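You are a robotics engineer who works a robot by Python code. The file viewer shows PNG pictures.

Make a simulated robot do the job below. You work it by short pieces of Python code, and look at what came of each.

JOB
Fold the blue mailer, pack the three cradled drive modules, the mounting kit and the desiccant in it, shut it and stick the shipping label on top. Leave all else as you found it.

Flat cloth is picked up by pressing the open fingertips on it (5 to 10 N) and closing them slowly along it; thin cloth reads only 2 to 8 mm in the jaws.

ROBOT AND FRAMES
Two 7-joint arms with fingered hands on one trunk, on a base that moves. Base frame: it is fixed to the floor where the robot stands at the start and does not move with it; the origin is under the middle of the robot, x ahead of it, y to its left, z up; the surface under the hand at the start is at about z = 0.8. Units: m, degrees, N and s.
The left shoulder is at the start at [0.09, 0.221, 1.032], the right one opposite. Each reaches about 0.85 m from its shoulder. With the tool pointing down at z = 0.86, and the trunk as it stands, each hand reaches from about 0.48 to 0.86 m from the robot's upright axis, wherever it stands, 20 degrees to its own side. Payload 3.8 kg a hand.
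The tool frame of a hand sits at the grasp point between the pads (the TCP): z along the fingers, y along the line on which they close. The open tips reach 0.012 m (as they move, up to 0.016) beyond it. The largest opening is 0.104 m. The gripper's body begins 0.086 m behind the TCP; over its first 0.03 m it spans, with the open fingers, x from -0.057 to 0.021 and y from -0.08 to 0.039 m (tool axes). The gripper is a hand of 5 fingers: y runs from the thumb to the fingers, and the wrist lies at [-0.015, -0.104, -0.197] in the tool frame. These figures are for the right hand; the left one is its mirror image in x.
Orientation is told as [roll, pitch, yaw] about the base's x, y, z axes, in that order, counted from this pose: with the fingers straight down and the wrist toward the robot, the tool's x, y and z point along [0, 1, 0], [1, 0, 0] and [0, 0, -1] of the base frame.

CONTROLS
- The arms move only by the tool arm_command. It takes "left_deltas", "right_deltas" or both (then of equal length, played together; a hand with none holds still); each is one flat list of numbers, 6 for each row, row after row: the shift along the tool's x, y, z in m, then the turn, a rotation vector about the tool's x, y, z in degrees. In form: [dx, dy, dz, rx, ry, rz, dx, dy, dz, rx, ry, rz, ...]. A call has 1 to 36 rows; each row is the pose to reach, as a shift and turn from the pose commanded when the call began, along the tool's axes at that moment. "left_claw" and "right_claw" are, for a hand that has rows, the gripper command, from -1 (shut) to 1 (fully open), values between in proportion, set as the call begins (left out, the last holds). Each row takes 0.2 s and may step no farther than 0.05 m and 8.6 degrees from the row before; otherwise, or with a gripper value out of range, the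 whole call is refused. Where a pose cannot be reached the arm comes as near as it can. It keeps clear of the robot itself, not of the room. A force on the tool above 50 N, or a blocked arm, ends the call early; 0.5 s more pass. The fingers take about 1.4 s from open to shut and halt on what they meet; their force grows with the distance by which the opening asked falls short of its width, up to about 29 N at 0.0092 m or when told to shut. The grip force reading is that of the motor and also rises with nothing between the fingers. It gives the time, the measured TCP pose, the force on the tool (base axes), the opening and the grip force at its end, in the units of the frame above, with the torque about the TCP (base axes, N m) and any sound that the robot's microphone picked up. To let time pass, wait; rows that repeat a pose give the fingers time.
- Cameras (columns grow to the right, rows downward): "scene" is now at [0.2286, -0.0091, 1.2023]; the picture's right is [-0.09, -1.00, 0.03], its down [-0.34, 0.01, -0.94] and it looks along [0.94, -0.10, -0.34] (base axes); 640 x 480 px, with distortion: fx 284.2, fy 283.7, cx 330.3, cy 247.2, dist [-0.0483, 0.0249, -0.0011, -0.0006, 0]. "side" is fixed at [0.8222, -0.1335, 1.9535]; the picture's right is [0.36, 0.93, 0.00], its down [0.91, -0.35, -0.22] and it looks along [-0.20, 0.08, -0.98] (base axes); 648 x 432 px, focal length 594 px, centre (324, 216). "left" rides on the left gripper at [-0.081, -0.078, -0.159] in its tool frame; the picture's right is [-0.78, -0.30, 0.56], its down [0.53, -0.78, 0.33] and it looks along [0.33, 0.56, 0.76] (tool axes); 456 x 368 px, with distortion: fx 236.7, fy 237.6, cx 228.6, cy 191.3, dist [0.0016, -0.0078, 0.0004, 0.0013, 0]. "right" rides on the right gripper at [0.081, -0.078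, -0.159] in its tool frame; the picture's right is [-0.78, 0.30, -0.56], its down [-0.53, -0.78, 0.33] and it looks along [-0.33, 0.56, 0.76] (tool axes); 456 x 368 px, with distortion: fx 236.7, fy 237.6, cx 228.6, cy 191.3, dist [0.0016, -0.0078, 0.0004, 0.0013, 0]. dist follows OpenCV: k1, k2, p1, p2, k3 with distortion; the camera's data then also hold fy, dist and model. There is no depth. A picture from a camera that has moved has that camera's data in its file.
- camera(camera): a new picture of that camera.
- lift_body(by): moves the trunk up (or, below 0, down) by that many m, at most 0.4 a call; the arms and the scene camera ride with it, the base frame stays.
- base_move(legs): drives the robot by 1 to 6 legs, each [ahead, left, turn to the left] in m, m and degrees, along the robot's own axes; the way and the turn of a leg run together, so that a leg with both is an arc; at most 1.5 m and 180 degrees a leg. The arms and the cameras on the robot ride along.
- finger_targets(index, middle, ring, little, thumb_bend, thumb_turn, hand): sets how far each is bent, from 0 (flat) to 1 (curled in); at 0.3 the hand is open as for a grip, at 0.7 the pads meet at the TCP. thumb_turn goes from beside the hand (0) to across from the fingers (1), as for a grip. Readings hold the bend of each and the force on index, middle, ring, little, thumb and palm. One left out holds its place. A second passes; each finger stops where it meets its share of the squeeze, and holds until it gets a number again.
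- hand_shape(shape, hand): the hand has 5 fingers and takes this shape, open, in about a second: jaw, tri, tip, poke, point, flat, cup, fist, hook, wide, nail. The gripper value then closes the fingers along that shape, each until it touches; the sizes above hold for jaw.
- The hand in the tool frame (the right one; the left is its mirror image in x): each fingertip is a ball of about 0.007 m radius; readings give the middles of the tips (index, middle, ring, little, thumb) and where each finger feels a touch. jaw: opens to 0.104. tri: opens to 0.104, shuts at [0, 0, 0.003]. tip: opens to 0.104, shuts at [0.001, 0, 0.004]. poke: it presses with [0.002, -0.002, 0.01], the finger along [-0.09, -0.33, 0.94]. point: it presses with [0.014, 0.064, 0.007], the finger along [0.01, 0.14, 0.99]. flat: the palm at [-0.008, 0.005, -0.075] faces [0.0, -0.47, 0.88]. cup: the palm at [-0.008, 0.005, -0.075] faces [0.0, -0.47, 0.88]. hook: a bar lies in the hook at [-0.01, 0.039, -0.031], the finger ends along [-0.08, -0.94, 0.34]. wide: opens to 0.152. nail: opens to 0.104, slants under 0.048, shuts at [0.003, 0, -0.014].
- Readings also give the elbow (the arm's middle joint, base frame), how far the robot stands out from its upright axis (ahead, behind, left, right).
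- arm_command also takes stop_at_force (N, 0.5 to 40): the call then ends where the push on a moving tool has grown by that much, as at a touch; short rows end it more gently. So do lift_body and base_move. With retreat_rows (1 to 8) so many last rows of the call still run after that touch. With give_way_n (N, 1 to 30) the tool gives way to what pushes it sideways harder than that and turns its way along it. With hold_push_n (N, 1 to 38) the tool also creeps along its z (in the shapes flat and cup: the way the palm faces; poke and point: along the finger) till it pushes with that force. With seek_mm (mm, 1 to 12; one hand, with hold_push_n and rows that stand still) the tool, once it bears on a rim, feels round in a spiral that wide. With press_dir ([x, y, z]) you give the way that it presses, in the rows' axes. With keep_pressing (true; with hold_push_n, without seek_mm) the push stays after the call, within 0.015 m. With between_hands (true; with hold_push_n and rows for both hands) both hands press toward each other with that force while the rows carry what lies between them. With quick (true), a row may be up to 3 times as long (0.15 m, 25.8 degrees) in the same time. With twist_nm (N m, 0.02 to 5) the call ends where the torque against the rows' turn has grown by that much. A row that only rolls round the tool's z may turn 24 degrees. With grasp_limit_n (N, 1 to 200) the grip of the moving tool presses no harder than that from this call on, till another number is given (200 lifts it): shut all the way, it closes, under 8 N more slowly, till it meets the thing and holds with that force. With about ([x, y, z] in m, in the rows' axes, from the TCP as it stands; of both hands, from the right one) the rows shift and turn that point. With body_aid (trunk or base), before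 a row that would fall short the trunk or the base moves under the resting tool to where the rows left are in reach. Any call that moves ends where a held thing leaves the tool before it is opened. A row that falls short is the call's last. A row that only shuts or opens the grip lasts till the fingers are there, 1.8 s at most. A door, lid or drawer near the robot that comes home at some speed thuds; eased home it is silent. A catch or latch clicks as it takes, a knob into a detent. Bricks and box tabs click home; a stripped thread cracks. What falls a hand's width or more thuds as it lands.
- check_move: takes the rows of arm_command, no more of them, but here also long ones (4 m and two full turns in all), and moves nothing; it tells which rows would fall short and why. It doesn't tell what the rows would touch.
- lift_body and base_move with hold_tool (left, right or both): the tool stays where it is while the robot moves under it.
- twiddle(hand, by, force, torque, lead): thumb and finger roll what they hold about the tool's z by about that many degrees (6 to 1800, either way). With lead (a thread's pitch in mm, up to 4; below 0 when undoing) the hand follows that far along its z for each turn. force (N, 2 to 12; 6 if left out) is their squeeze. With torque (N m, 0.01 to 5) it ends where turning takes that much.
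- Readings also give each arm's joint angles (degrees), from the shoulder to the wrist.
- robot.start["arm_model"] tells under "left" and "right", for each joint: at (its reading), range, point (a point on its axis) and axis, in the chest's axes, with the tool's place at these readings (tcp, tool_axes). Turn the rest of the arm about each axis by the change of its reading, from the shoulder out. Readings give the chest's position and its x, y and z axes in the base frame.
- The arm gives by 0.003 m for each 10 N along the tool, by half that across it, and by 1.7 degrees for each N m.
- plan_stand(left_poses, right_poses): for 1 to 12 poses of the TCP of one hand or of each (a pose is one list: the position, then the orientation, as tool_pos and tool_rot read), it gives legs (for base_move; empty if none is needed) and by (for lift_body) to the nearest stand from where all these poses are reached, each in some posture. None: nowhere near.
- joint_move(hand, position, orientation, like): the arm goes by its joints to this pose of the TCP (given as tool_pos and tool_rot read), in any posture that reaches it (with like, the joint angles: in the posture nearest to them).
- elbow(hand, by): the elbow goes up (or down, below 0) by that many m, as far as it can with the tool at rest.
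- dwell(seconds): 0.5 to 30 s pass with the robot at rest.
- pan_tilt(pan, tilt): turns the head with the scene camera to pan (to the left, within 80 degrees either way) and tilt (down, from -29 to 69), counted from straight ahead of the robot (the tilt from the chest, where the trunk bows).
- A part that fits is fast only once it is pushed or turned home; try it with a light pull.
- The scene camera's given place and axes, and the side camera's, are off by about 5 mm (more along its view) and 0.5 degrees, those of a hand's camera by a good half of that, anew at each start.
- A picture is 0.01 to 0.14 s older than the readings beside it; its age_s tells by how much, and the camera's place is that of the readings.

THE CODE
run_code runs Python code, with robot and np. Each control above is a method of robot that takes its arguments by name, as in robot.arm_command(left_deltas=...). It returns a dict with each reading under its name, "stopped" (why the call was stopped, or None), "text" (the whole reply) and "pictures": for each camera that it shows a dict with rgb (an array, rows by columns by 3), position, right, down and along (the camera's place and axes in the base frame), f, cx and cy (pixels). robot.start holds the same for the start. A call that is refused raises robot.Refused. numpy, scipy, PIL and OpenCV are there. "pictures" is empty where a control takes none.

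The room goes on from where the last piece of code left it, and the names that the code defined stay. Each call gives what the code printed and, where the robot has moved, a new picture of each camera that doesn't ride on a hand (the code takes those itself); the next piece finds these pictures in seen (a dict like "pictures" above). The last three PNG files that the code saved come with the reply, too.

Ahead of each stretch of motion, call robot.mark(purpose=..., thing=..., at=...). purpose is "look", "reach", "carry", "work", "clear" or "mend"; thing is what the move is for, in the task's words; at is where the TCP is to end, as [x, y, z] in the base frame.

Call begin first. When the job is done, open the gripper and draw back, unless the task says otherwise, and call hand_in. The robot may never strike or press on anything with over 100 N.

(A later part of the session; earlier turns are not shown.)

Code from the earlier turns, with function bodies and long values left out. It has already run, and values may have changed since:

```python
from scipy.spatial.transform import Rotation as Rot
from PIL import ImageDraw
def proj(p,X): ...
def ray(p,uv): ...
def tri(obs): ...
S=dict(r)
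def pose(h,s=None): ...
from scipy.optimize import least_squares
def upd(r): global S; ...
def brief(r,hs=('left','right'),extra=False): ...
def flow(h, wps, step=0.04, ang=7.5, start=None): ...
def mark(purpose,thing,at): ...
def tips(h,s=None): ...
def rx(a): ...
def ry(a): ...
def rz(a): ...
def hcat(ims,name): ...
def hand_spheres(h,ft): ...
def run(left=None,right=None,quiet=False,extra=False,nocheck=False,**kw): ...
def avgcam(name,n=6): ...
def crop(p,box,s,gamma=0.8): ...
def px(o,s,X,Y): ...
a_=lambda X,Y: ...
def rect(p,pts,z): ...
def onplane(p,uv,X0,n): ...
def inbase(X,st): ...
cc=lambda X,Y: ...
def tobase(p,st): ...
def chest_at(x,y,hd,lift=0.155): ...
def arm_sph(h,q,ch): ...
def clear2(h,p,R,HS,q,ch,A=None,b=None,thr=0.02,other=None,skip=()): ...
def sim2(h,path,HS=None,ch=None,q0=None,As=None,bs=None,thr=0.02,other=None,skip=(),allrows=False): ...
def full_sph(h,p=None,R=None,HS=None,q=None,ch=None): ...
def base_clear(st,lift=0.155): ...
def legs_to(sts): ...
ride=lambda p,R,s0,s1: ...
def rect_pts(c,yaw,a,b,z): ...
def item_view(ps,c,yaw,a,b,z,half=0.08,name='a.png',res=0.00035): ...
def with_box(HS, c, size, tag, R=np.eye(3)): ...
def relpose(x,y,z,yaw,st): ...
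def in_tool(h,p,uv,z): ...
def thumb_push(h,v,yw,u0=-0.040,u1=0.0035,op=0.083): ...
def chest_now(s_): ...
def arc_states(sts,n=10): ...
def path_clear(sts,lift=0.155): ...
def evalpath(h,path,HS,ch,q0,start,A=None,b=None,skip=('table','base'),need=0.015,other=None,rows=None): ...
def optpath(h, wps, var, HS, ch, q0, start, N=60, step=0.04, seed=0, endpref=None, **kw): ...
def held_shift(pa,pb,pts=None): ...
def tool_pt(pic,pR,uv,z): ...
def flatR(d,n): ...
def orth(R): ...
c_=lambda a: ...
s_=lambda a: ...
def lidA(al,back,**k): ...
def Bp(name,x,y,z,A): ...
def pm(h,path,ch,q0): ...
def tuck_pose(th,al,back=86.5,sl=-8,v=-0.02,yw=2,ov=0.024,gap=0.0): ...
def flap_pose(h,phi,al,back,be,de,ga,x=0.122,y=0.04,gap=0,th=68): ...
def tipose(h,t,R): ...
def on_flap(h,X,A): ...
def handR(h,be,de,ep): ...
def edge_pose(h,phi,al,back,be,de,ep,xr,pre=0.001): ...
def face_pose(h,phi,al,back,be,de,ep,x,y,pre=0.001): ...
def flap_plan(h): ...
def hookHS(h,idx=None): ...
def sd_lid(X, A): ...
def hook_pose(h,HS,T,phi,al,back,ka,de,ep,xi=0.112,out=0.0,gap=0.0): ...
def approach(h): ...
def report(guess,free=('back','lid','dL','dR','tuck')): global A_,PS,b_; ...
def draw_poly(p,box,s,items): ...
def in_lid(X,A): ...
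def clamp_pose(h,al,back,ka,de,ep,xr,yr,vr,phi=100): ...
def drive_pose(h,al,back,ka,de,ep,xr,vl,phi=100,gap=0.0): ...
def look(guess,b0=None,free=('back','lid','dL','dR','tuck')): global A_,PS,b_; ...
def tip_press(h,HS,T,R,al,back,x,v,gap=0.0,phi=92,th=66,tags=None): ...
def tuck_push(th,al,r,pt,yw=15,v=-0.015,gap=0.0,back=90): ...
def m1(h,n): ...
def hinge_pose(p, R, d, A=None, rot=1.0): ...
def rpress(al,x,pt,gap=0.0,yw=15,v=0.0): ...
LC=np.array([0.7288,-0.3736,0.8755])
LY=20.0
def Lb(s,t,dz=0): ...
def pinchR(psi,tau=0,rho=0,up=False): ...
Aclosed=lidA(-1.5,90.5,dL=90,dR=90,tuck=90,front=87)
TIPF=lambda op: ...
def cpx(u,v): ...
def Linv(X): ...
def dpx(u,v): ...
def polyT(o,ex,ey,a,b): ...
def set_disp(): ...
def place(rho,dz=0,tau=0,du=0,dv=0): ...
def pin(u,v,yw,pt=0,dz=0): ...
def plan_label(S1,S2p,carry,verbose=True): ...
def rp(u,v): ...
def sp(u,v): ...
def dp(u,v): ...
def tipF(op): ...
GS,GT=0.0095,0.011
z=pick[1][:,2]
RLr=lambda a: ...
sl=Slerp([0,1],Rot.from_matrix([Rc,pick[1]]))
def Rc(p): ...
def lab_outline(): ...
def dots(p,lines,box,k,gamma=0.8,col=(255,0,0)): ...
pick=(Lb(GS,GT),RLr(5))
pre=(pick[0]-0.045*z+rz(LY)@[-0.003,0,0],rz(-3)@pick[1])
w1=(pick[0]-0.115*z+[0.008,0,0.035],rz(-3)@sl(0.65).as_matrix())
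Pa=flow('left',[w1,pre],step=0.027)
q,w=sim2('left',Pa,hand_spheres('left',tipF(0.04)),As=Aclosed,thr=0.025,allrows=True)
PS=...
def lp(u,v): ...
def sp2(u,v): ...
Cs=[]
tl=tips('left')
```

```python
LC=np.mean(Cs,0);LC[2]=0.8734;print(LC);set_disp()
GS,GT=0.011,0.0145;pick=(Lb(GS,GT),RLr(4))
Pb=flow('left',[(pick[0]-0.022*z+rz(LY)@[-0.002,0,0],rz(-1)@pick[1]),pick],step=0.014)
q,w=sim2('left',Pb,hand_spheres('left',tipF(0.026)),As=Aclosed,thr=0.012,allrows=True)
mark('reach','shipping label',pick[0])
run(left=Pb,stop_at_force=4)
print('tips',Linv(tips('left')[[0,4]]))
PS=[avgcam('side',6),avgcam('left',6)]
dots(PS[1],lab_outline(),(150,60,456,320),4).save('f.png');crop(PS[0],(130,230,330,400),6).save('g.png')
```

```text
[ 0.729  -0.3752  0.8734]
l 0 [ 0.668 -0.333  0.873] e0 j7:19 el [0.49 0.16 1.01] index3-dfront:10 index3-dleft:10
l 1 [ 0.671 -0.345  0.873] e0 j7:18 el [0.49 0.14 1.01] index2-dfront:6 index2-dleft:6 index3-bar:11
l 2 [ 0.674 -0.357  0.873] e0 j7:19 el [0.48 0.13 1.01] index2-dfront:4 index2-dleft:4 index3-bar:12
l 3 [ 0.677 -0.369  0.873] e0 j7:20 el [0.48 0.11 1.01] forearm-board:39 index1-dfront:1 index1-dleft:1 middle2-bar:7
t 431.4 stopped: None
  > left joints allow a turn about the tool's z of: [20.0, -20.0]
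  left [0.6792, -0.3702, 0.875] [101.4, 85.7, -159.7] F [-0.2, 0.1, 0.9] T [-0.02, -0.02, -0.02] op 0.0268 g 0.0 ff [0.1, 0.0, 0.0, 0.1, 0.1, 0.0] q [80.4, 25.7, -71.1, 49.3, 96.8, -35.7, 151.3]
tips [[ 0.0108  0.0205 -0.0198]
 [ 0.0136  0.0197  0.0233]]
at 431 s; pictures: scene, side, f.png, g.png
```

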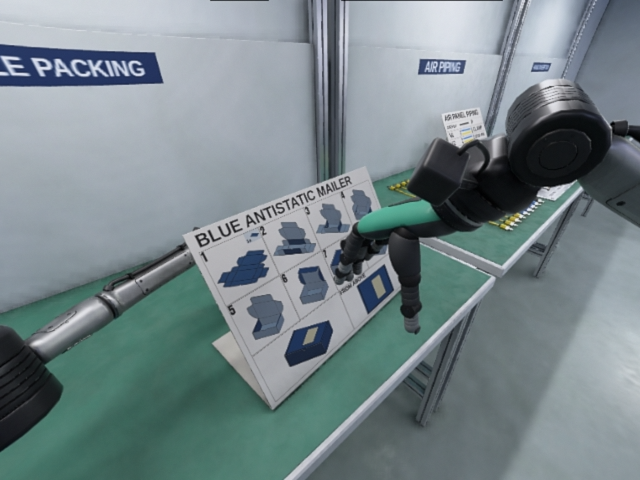

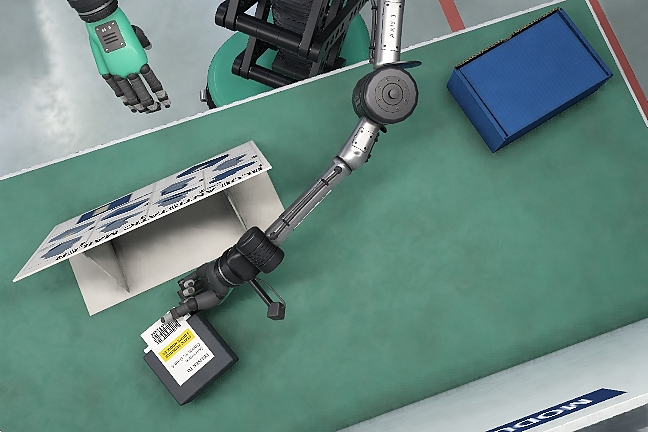

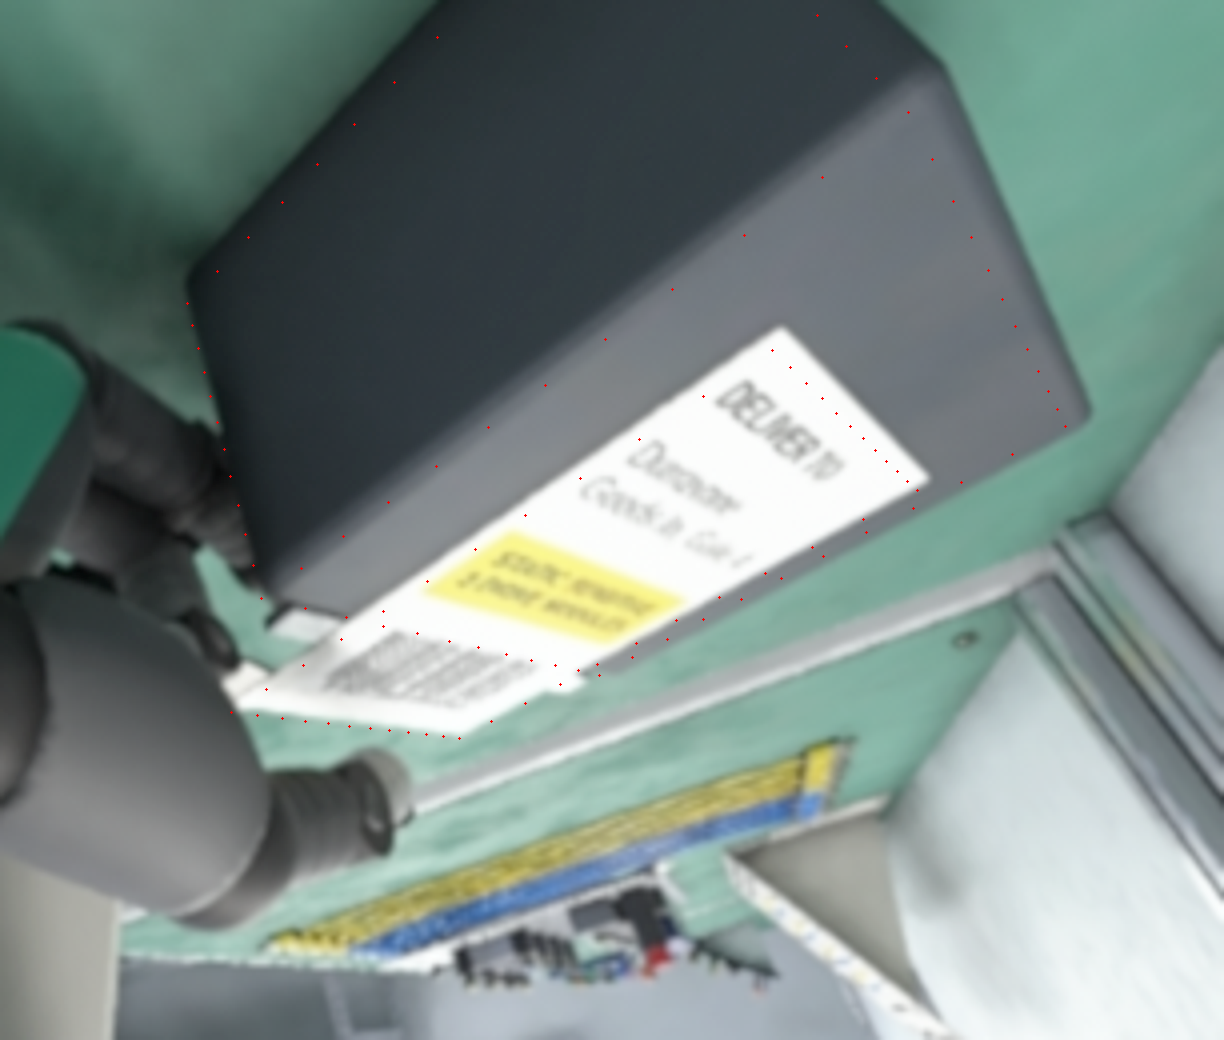

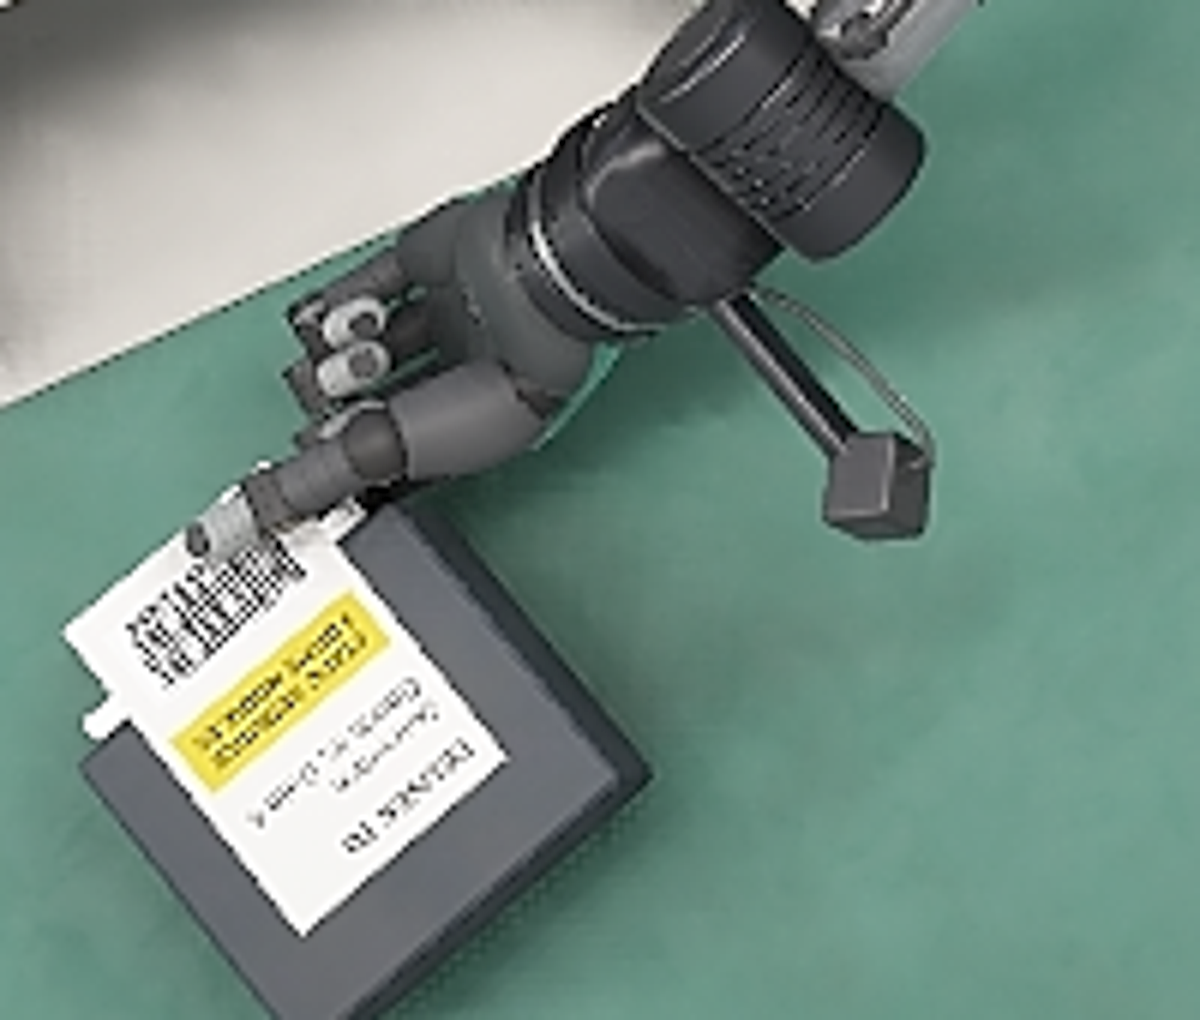

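```python
mark('reach','shipping label',pick[0])
r=upd(robot.arm_command(left_deltas=[0.0]*6*3,left_claw=-1,grasp_limit_n=12));brief(r,('left',),True);print(S['left_touch'])
PS=[avgcam('side',6),avgcam('left',6)]
dots(PS[1],lab_outline(),(150,60,456,320),4).save('f.png');crop(PS[0],(130,230,330,400),6).save('g.png')
```

```text
t 433.3 stopped: None
  > left joints allow a turn about the tool's z of: [20.0, -20.0]
  left [0.676, -0.3716, 0.876] [101.9, 85.5, -159.2] F [-4.2, 0.1, 1.5] T [-0.13, 0.13, 0.11] op 0.0003 g 12.3 ff [13.6, 0.0, 0.0, 0.1, 13.0, 0.0] q [80.4, 25.6, -71.2, 49.5, 96.8, -35.6, 151.6]
    bend [0.7, 0.96, 0.98, 0.99, 0.7, 1.0] tips [[-0.0079, 0.0042, 0.0041], [0.0079, -0.0037, -0.0527], [0.0238, -0.0066, -0.0598], [0.0357, -0.0069, -0.0659], [-0.0023, -0.0043, 0.003]]
[[-0.0082, 0.0006, 0.0049], None, None, None, [-0.0024, -0.0002, 0.0027]]
at 433 s; pictures: scene, side, f.png, g.png
```

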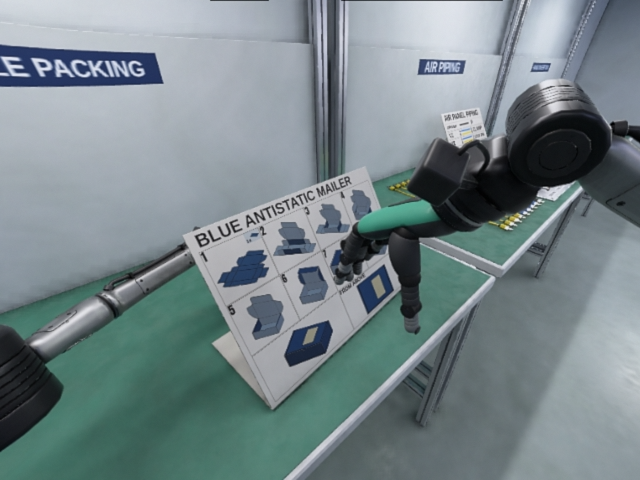

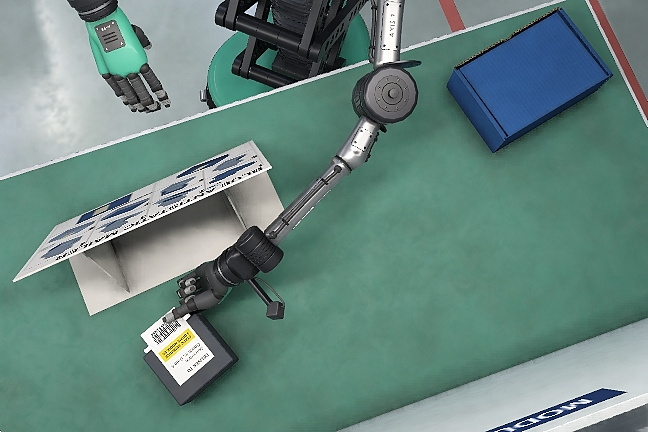

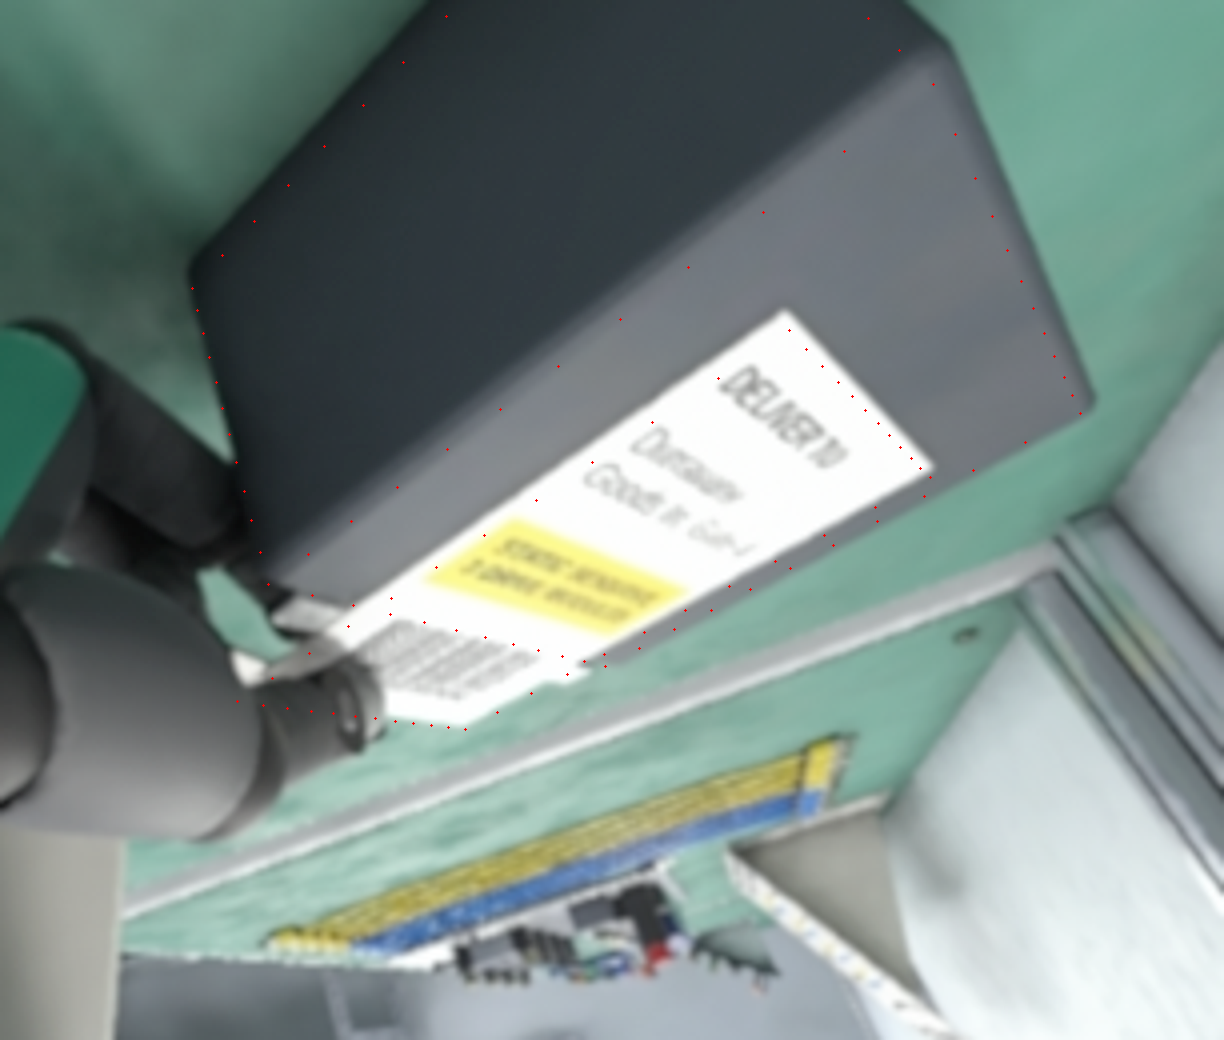

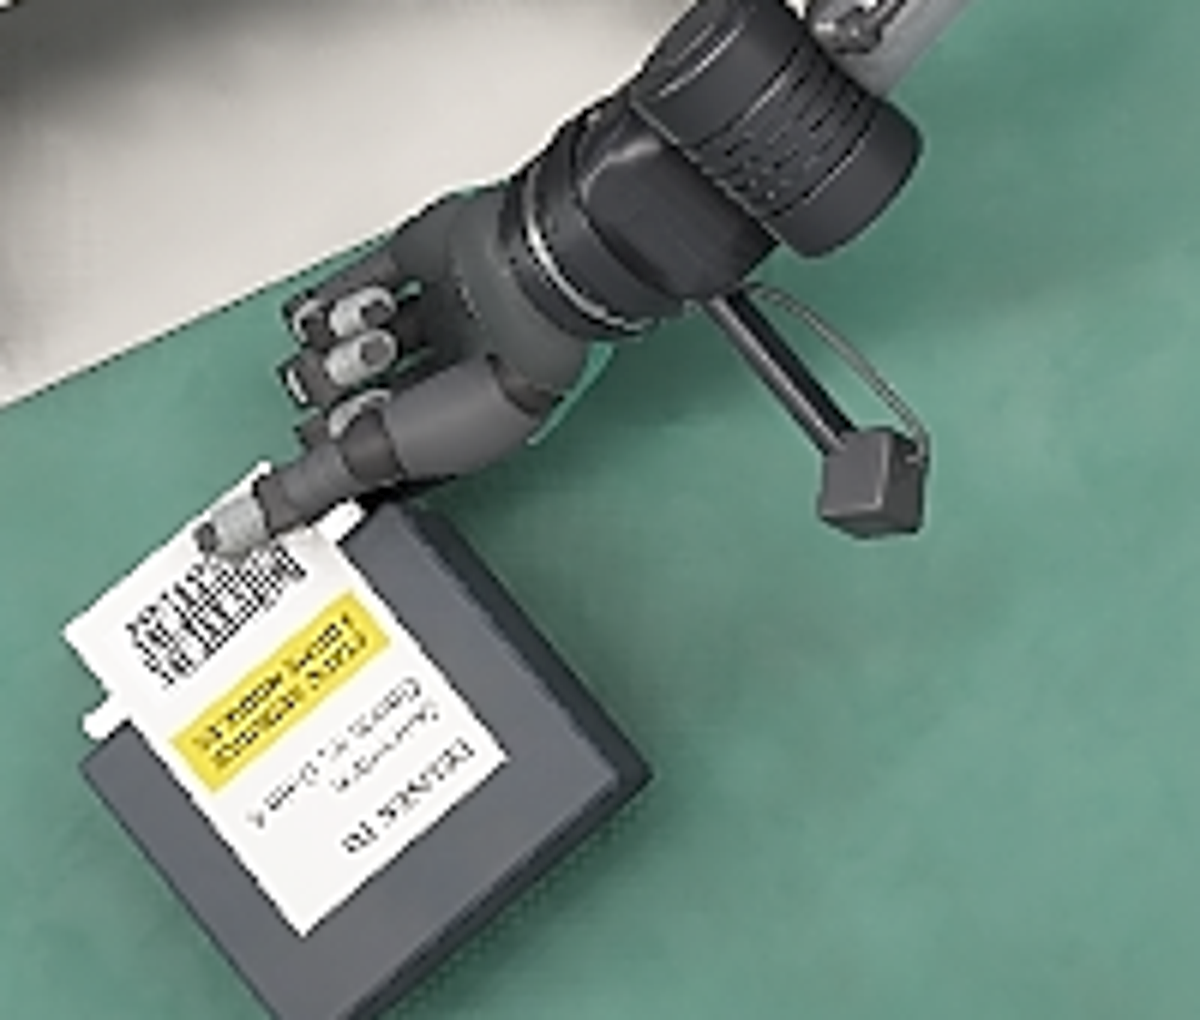

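```python
pP=PS[1]
p,R=pose('left');es=rz(LY)[:,0];ev=rz(LY)[:,1]
Pp=[(p+np.array([0,0,d])-es*min(0.004,d*0.5),Rot.from_rotvec(ev*np.radians(d*400)).as_matrix()@R) for d in(0.004,0.009,0.015,0.022)]
mark('work','shipping label',Pp[-1][0])
r=run(left=Pp,stop_at_force=10,extra=True);print(S['left_touch'])
PS=[avgcam('side',6),avgcam('left',6)]
dots(PS[1],lab_outline(),(150,30,456,350),4).save('f.png');crop(PS[0],(130,230,330,400),6).save('g.png')
```

```text
t 434.8 stopped: None
  > left joints allow a turn about the tool's z of: [90.0, -20.0]
  left [0.6747, -0.37, 0.8973] [102.3, 77.3, -158.6] F [0.4, 0.4, -0.4] T [-0.03, -0.02, 0.01] op 0.0003 g 12.5 ff [11.4, 0.1, 0.1, 0.0, 13.9, 0.1] q [80.0, 26.2, -66.8, 49.6, 102.1, -39.4, 151.7]
    bend [0.73, 1.0, 1.0, 1.0, 0.71, 1.0] tips [[-0.0041, -0.0031, 0.001], [0.0089, -0.0018, -0.0585], [0.0253, -0.0052, -0.0662], [0.0368, -0.005, -0.0708], [0.007, 0.0051, -0.0013]]
[[-0.0004, 0.0059, -0.0148], None, None, None, [0.0018, 0.0048, -0.0011]]
at 435 s; pictures: scene, side, f.png, g.png
```

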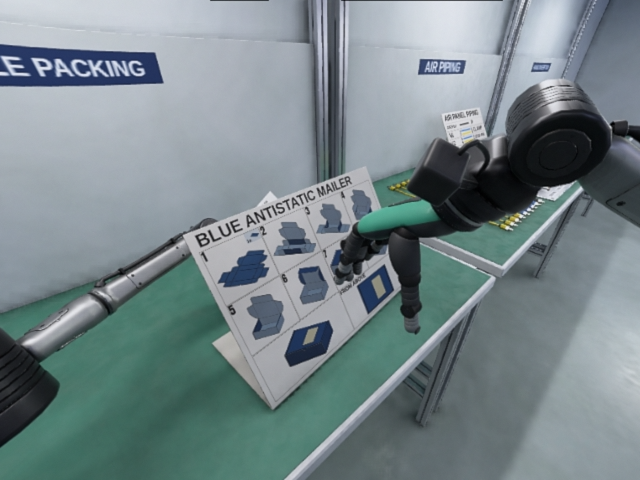

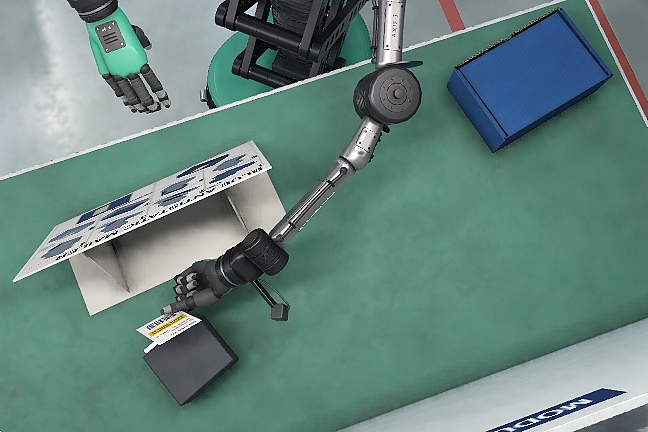

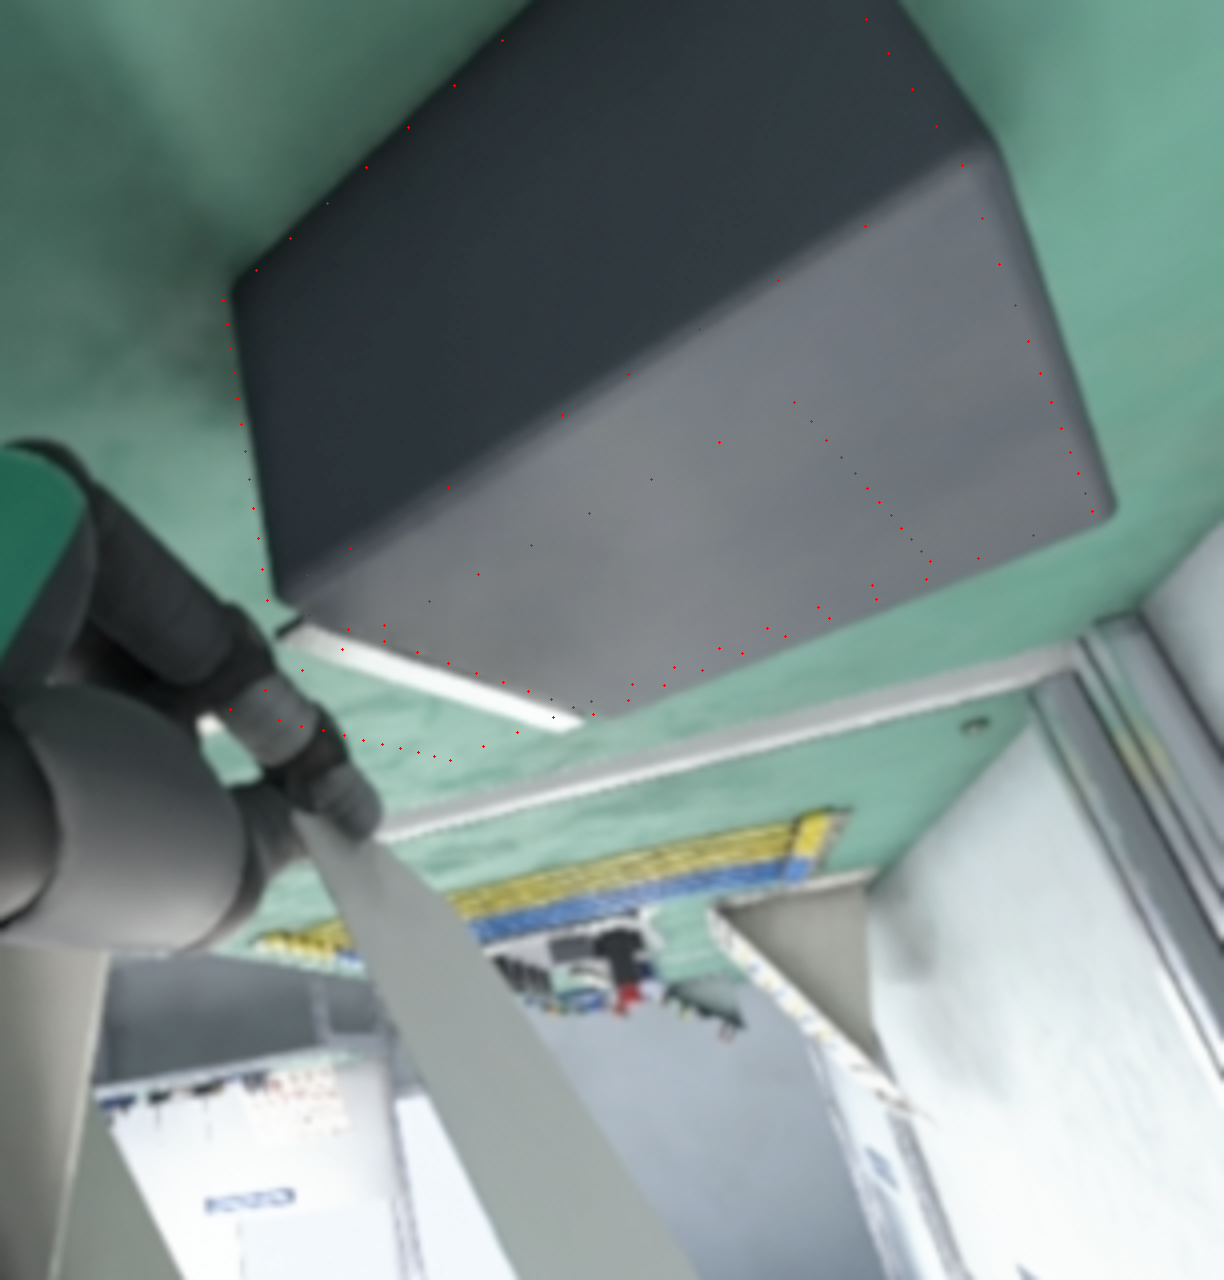

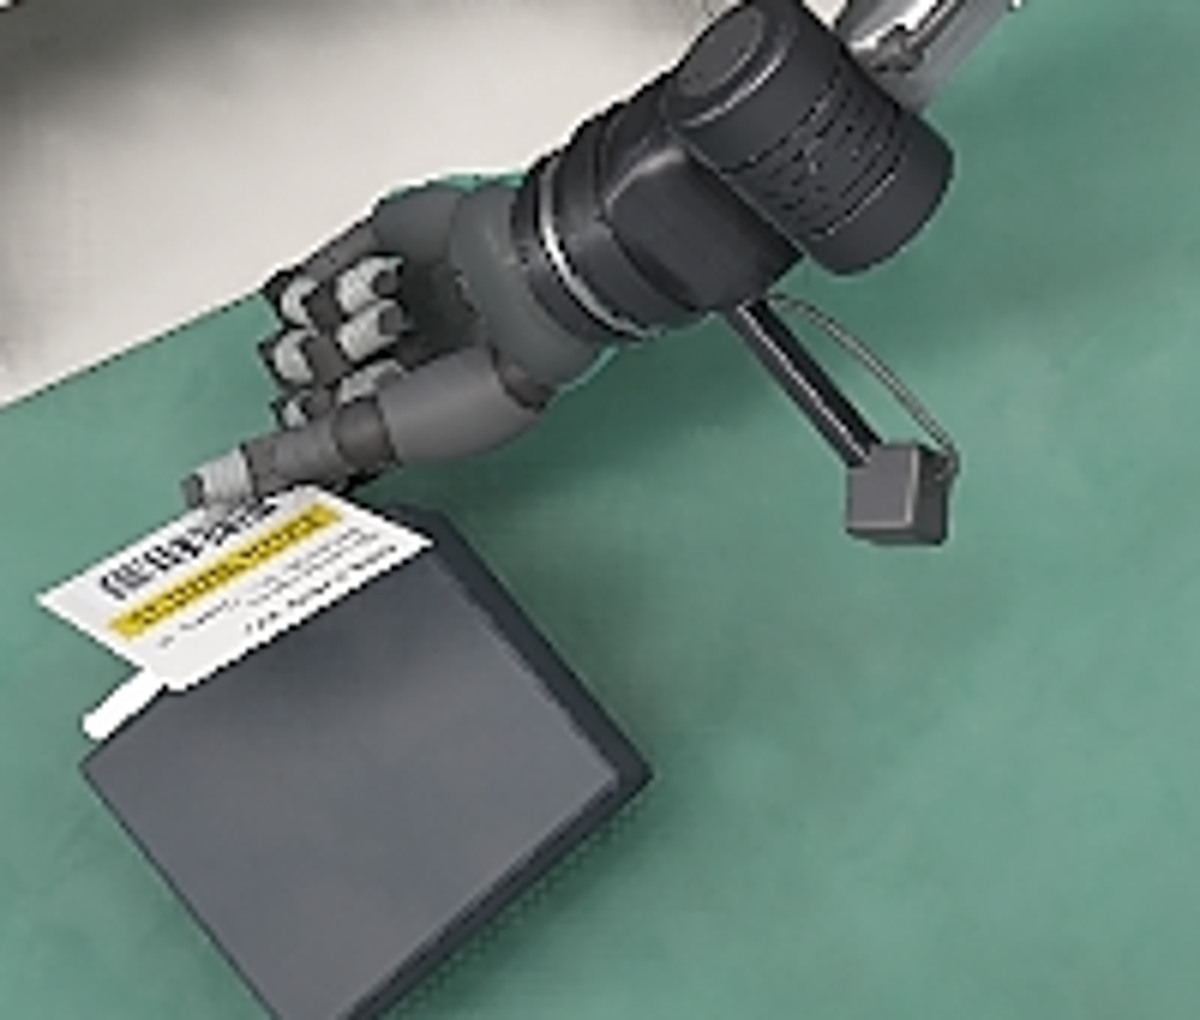

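```python
PS=[avgcam('side',8),avgcam('left',6),avgcam('scene',6)]
print(S['clock'],S['left_bend'],S['left_fingertips'],S['left_finger forces'],S['left_touch'])
def lq(u,v): return np.array([150+u/4-0.5,30+v/4-0.5])
LW,LL=0.0766,0.115
LOC={'NL':(0,0),'NR':(0,LW),'FL':(LL,0),'FR':(LL,LW)}
def lab_pts(x,st): return x[:3]+Rot.from_rotvec(x[3:]).apply(np.c_[np.array(st,float).reshape(-1,2)*[1,-1],np.zeros(len(np.array(st).reshape(-1,2)))])
def fit_label(pts,lines,x0):
    def res(x):
        o=[proj(p,lab_pts(x,LOC[k]))[0]-uv for p,k,uv in pts]
        for p,k1,k2,uv in lines:
            a,b=lab_pts(x,LOC[k1])[0]-p['position'],lab_pts(x,LOC[k2])[0]-p['position'];n=np.cross(a,b);n/=np.linalg.norm(n);o.append([p['f']*n@ray(p,uv)[0]])
        return np.concatenate(o)
    so=least_squares(res,x0);print('res',so.fun.round(1));return so.x
x0=np.r_[Lb(0,0,0.02),Rot.from_matrix(rz(LY)@ry(-70)).as_rotvec()]
XL=fit_label([(PS[0],'NR',sp2(37,600)[0]),(PS[0],'FR',sp2(176,696)[0]),(PS[0],'FL',sp2(433,543)[0]),(PS[1],'NL',lq(297,812)),(PS[1],'NR',lq(440,897))],[(PS[1],'NL','FL',lq(515,1278)),(PS[1],'NR','FR',lq(700,1278)),(PS[0],'NL','NR',sp2(190,516)[0]),(PS[0],'NL','FL',sp2(330,492)[0])],x0)
p,R=pose('left');RW=Rot.from_rotvec(XL[3:]).as_matrix()
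LT_o=R.T@(XL[:3]-p);LT_R=R.T@RW;print('NL in tool',LT_o.round(4));print('axes in tool: far',LT_R[:,0].round(3),'left',LT_R[:,1].round(3),'top',LT_R[:,2].round(3))
for nm,t in zip(('index','thumb'),np.array(S['left_fingertips'])[[0,4]]):print(nm,((t-LT_o)@LT_R*[1,-1,1]).round(4))
for t in S['left_touch']:
    if t is not None:print('touch',((np.array(t)-LT_o)@LT_R*[1,-1,1]).round(4))
ol=[lab_pts(XL,[LOC[k] for k in('NL','FL','FR','NR','NL')])]
hcat([dots(PS[1],ol,(170,170,320,368),6),dots(PS[0],ol,(125,280,225,360),9)],'f.png');dots(PS[2],ol,(200,160,320,260),8).save('g.png')
```

```text
434.8 [0.73, 1.0, 1.0, 1.0, 0.71, 1.0] [[-0.0041, -0.0031, 0.001], [0.0089, -0.0018, -0.0585], [0.0253, -0.0052, -0.0662], [0.0368, -0.005, -0.0708], [0.007, 0.0051, -0.0013]] [11.4, 0.1, 0.1, 0.0, 13.9, 0.1] [[-0.0004, 0.0059, -0.0148], None, None, None, [0.0018, 0.0048, -0.0011]]
res [ 2.7  1.4 -5.   3.5 -3.3  4.2 -9.  -8.2  6.3  8.3 -0.6 -1.6  2.6 -1.3]
NL in tool [-0.0014  0.0024 -0.0228]
axes in tool: far [-0.27  -0.932 -0.243] left [-0.035  0.261 -0.965] top [ 0.962 -0.252 -0.104]
index [ 0.0001  0.0243 -0.0037]
thumb [-0.01    0.0203  0.0051]
touch [-0.0055  0.0068 -0.0008]
touch [-0.0084  0.0204  0.0002]
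at 435 s; pictures: f.png, g.png
```

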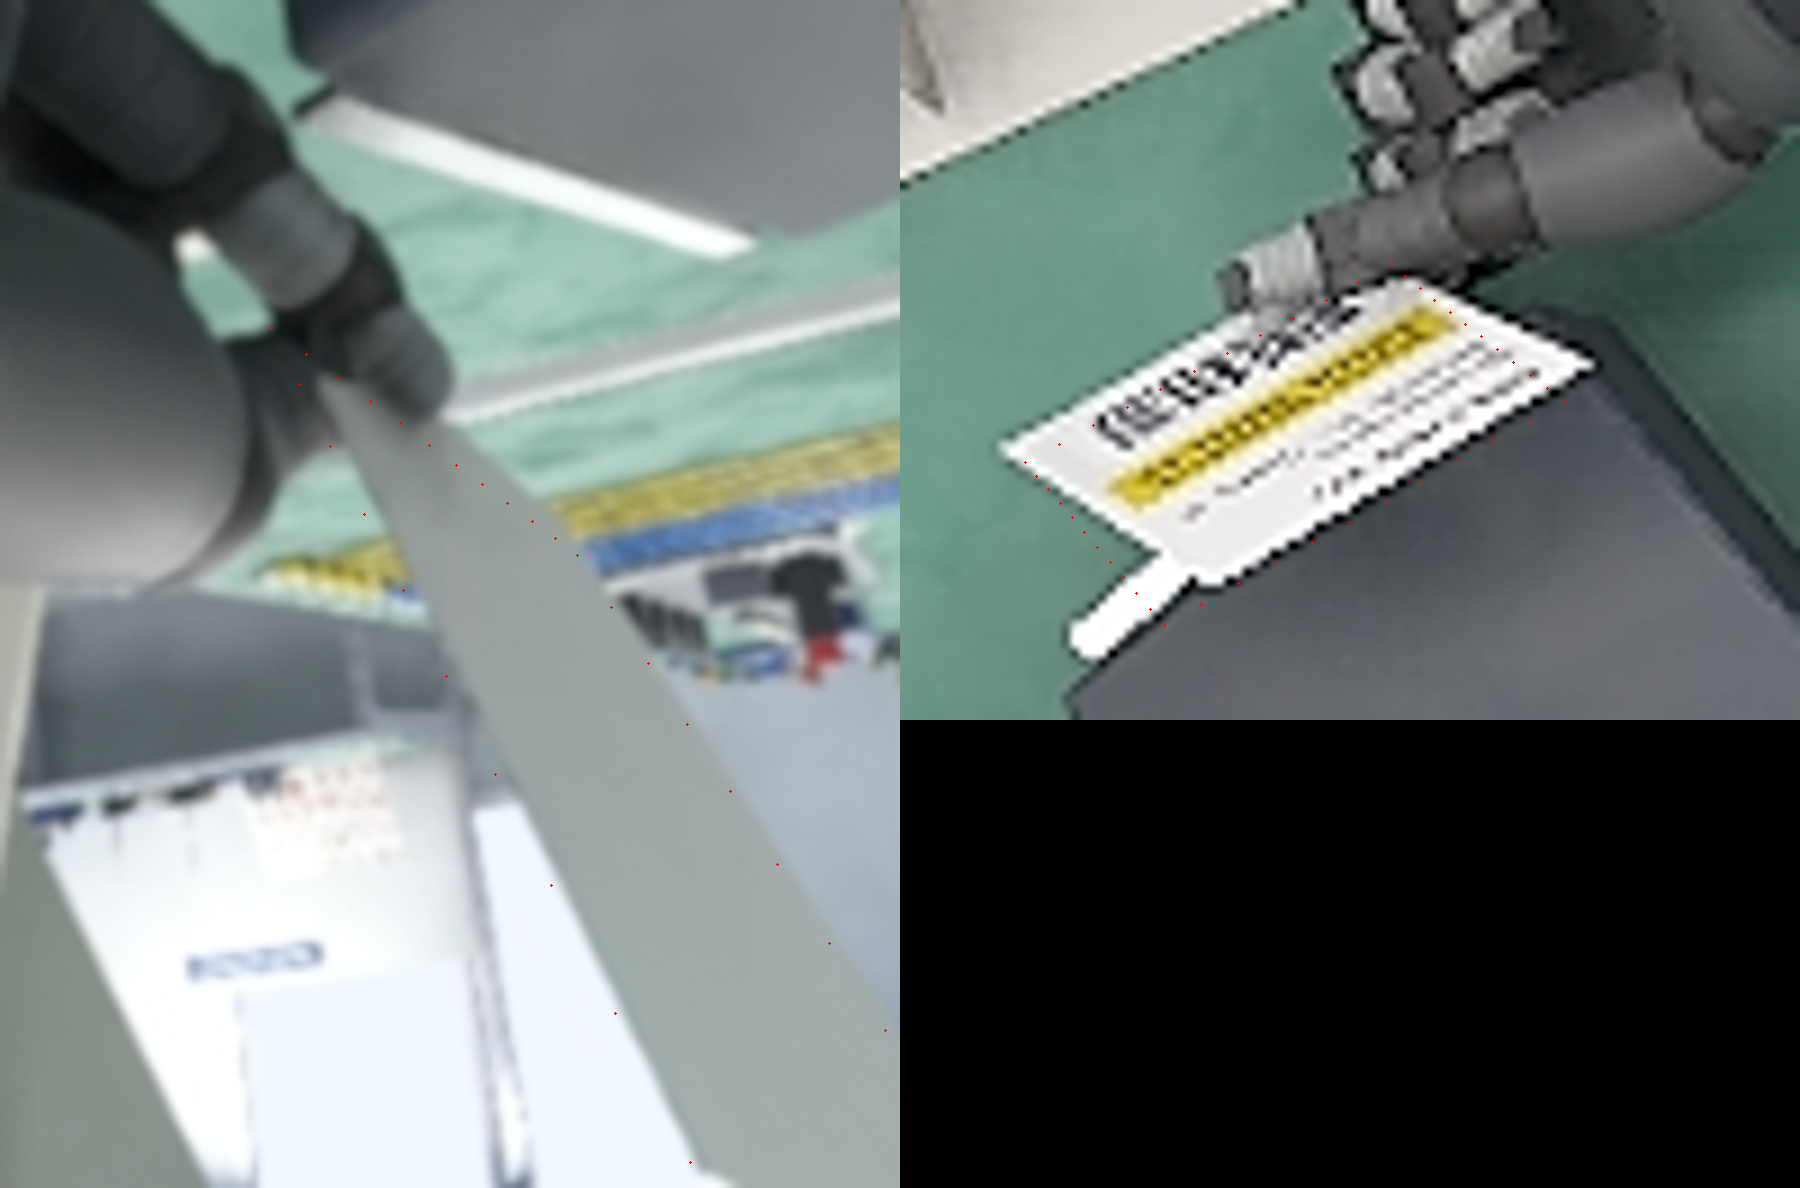

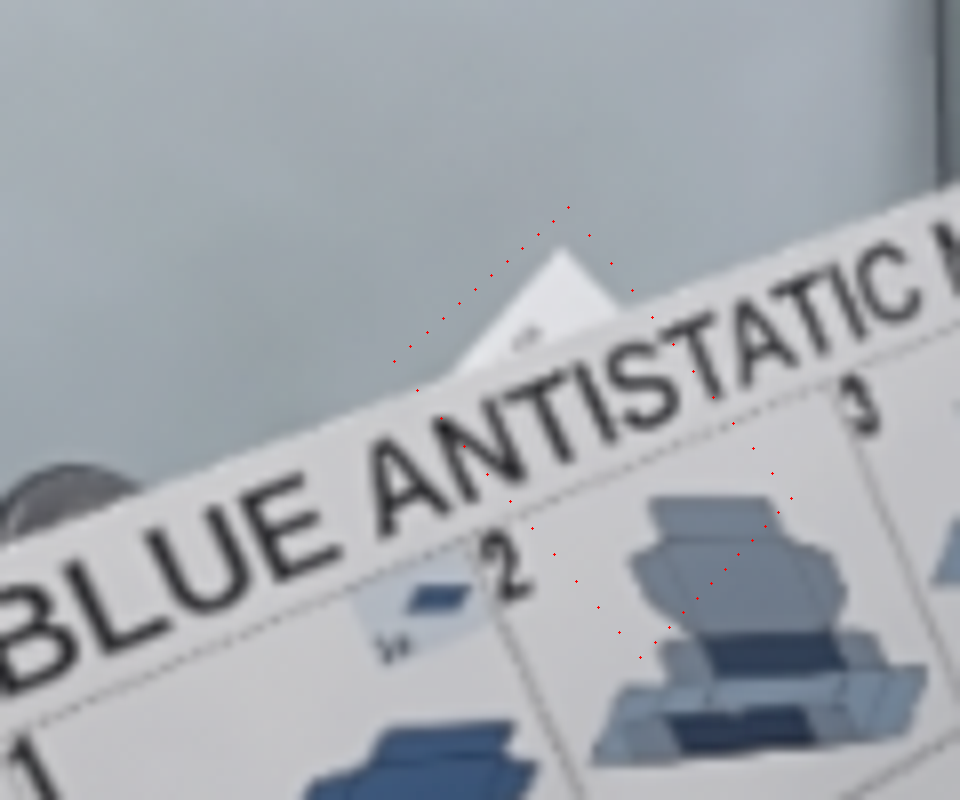

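```python
def sq(u,v): return np.array([200+u/8-0.5,160+v/8-0.5])
XL=fit_label([(PS[0],'NR',sp2(37,600)[0]),(PS[0],'FR',sp2(190,694)[0]),(PS[0],'FL',sp2(433,543)[0]),(PS[1],'NR',lq(445,897)),(PS[2],'FR',sq(563,246))],[(PS[1],'NL','FL',lq(297,812)),(PS[1],'NL','FL',lq(515,1278)),(PS[1],'NR','FR',lq(700,1278)),(PS[0],'NL','NR',sp2(190,516)[0]),(PS[0],'NL','FL',sp2(330,492)[0]),(PS[2],'FL','FR',sq(460,368)),(PS[2],'NR','FR',sq(620,310))],XL)
def lab_in_tool():
    global LT_o,LT_R
    p,R=pose('left');RW=Rot.from_rotvec(XL[3:]).as_matrix()
    LT_o=R.T@(XL[:3]-p);LT_R=R.T@RW;print('NL in tool',LT_o.round(4));print('axes in tool: far',LT_R[:,0].round(3),'left',LT_R[:,1].round(3),'top',LT_R[:,2].round(3))
    for nm,t in zip(('index','thumb'),np.array(S['left_fingertips'])[[0,4]]):print(nm,((t-LT_o)@LT_R*[1,-1,1]).round(4))
    for t in S['left_touch']:
        if t is not None:print('touch',((np.array(t)-LT_o)@LT_R*[1,-1,1]).round(4))
lab_in_tool()
ol=[lab_pts(XL,[LOC[k] for k in('NL','FL','FR','NR','NL')])]
hcat([dots(PS[1],ol,(170,170,320,368),6),dots(PS[0],ol,(125,280,225,360),9)],'f.png')
```

```text
res [ 0.9  0.6 -1.3 -0.2  0.3  0.4  1.   0.4 -0.1  1.9 -1.4  0.6 -0.8  0.8 -0.7 -0.8  1. ]
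NL in tool [ 0.0018  0.02   -0.0163]
axes in tool: far [-0.294 -0.891 -0.345] left [-0.024  0.368 -0.929] top [ 0.956 -0.265 -0.13 ]
index [ 0.0164  0.0245 -0.0018]
thumb [0.0066 0.0196 0.007 ]
touch [0.0127 0.0066 0.0014]
touch [0.0083 0.0198 0.002 ]
at 435 s; pictures: f.png
```

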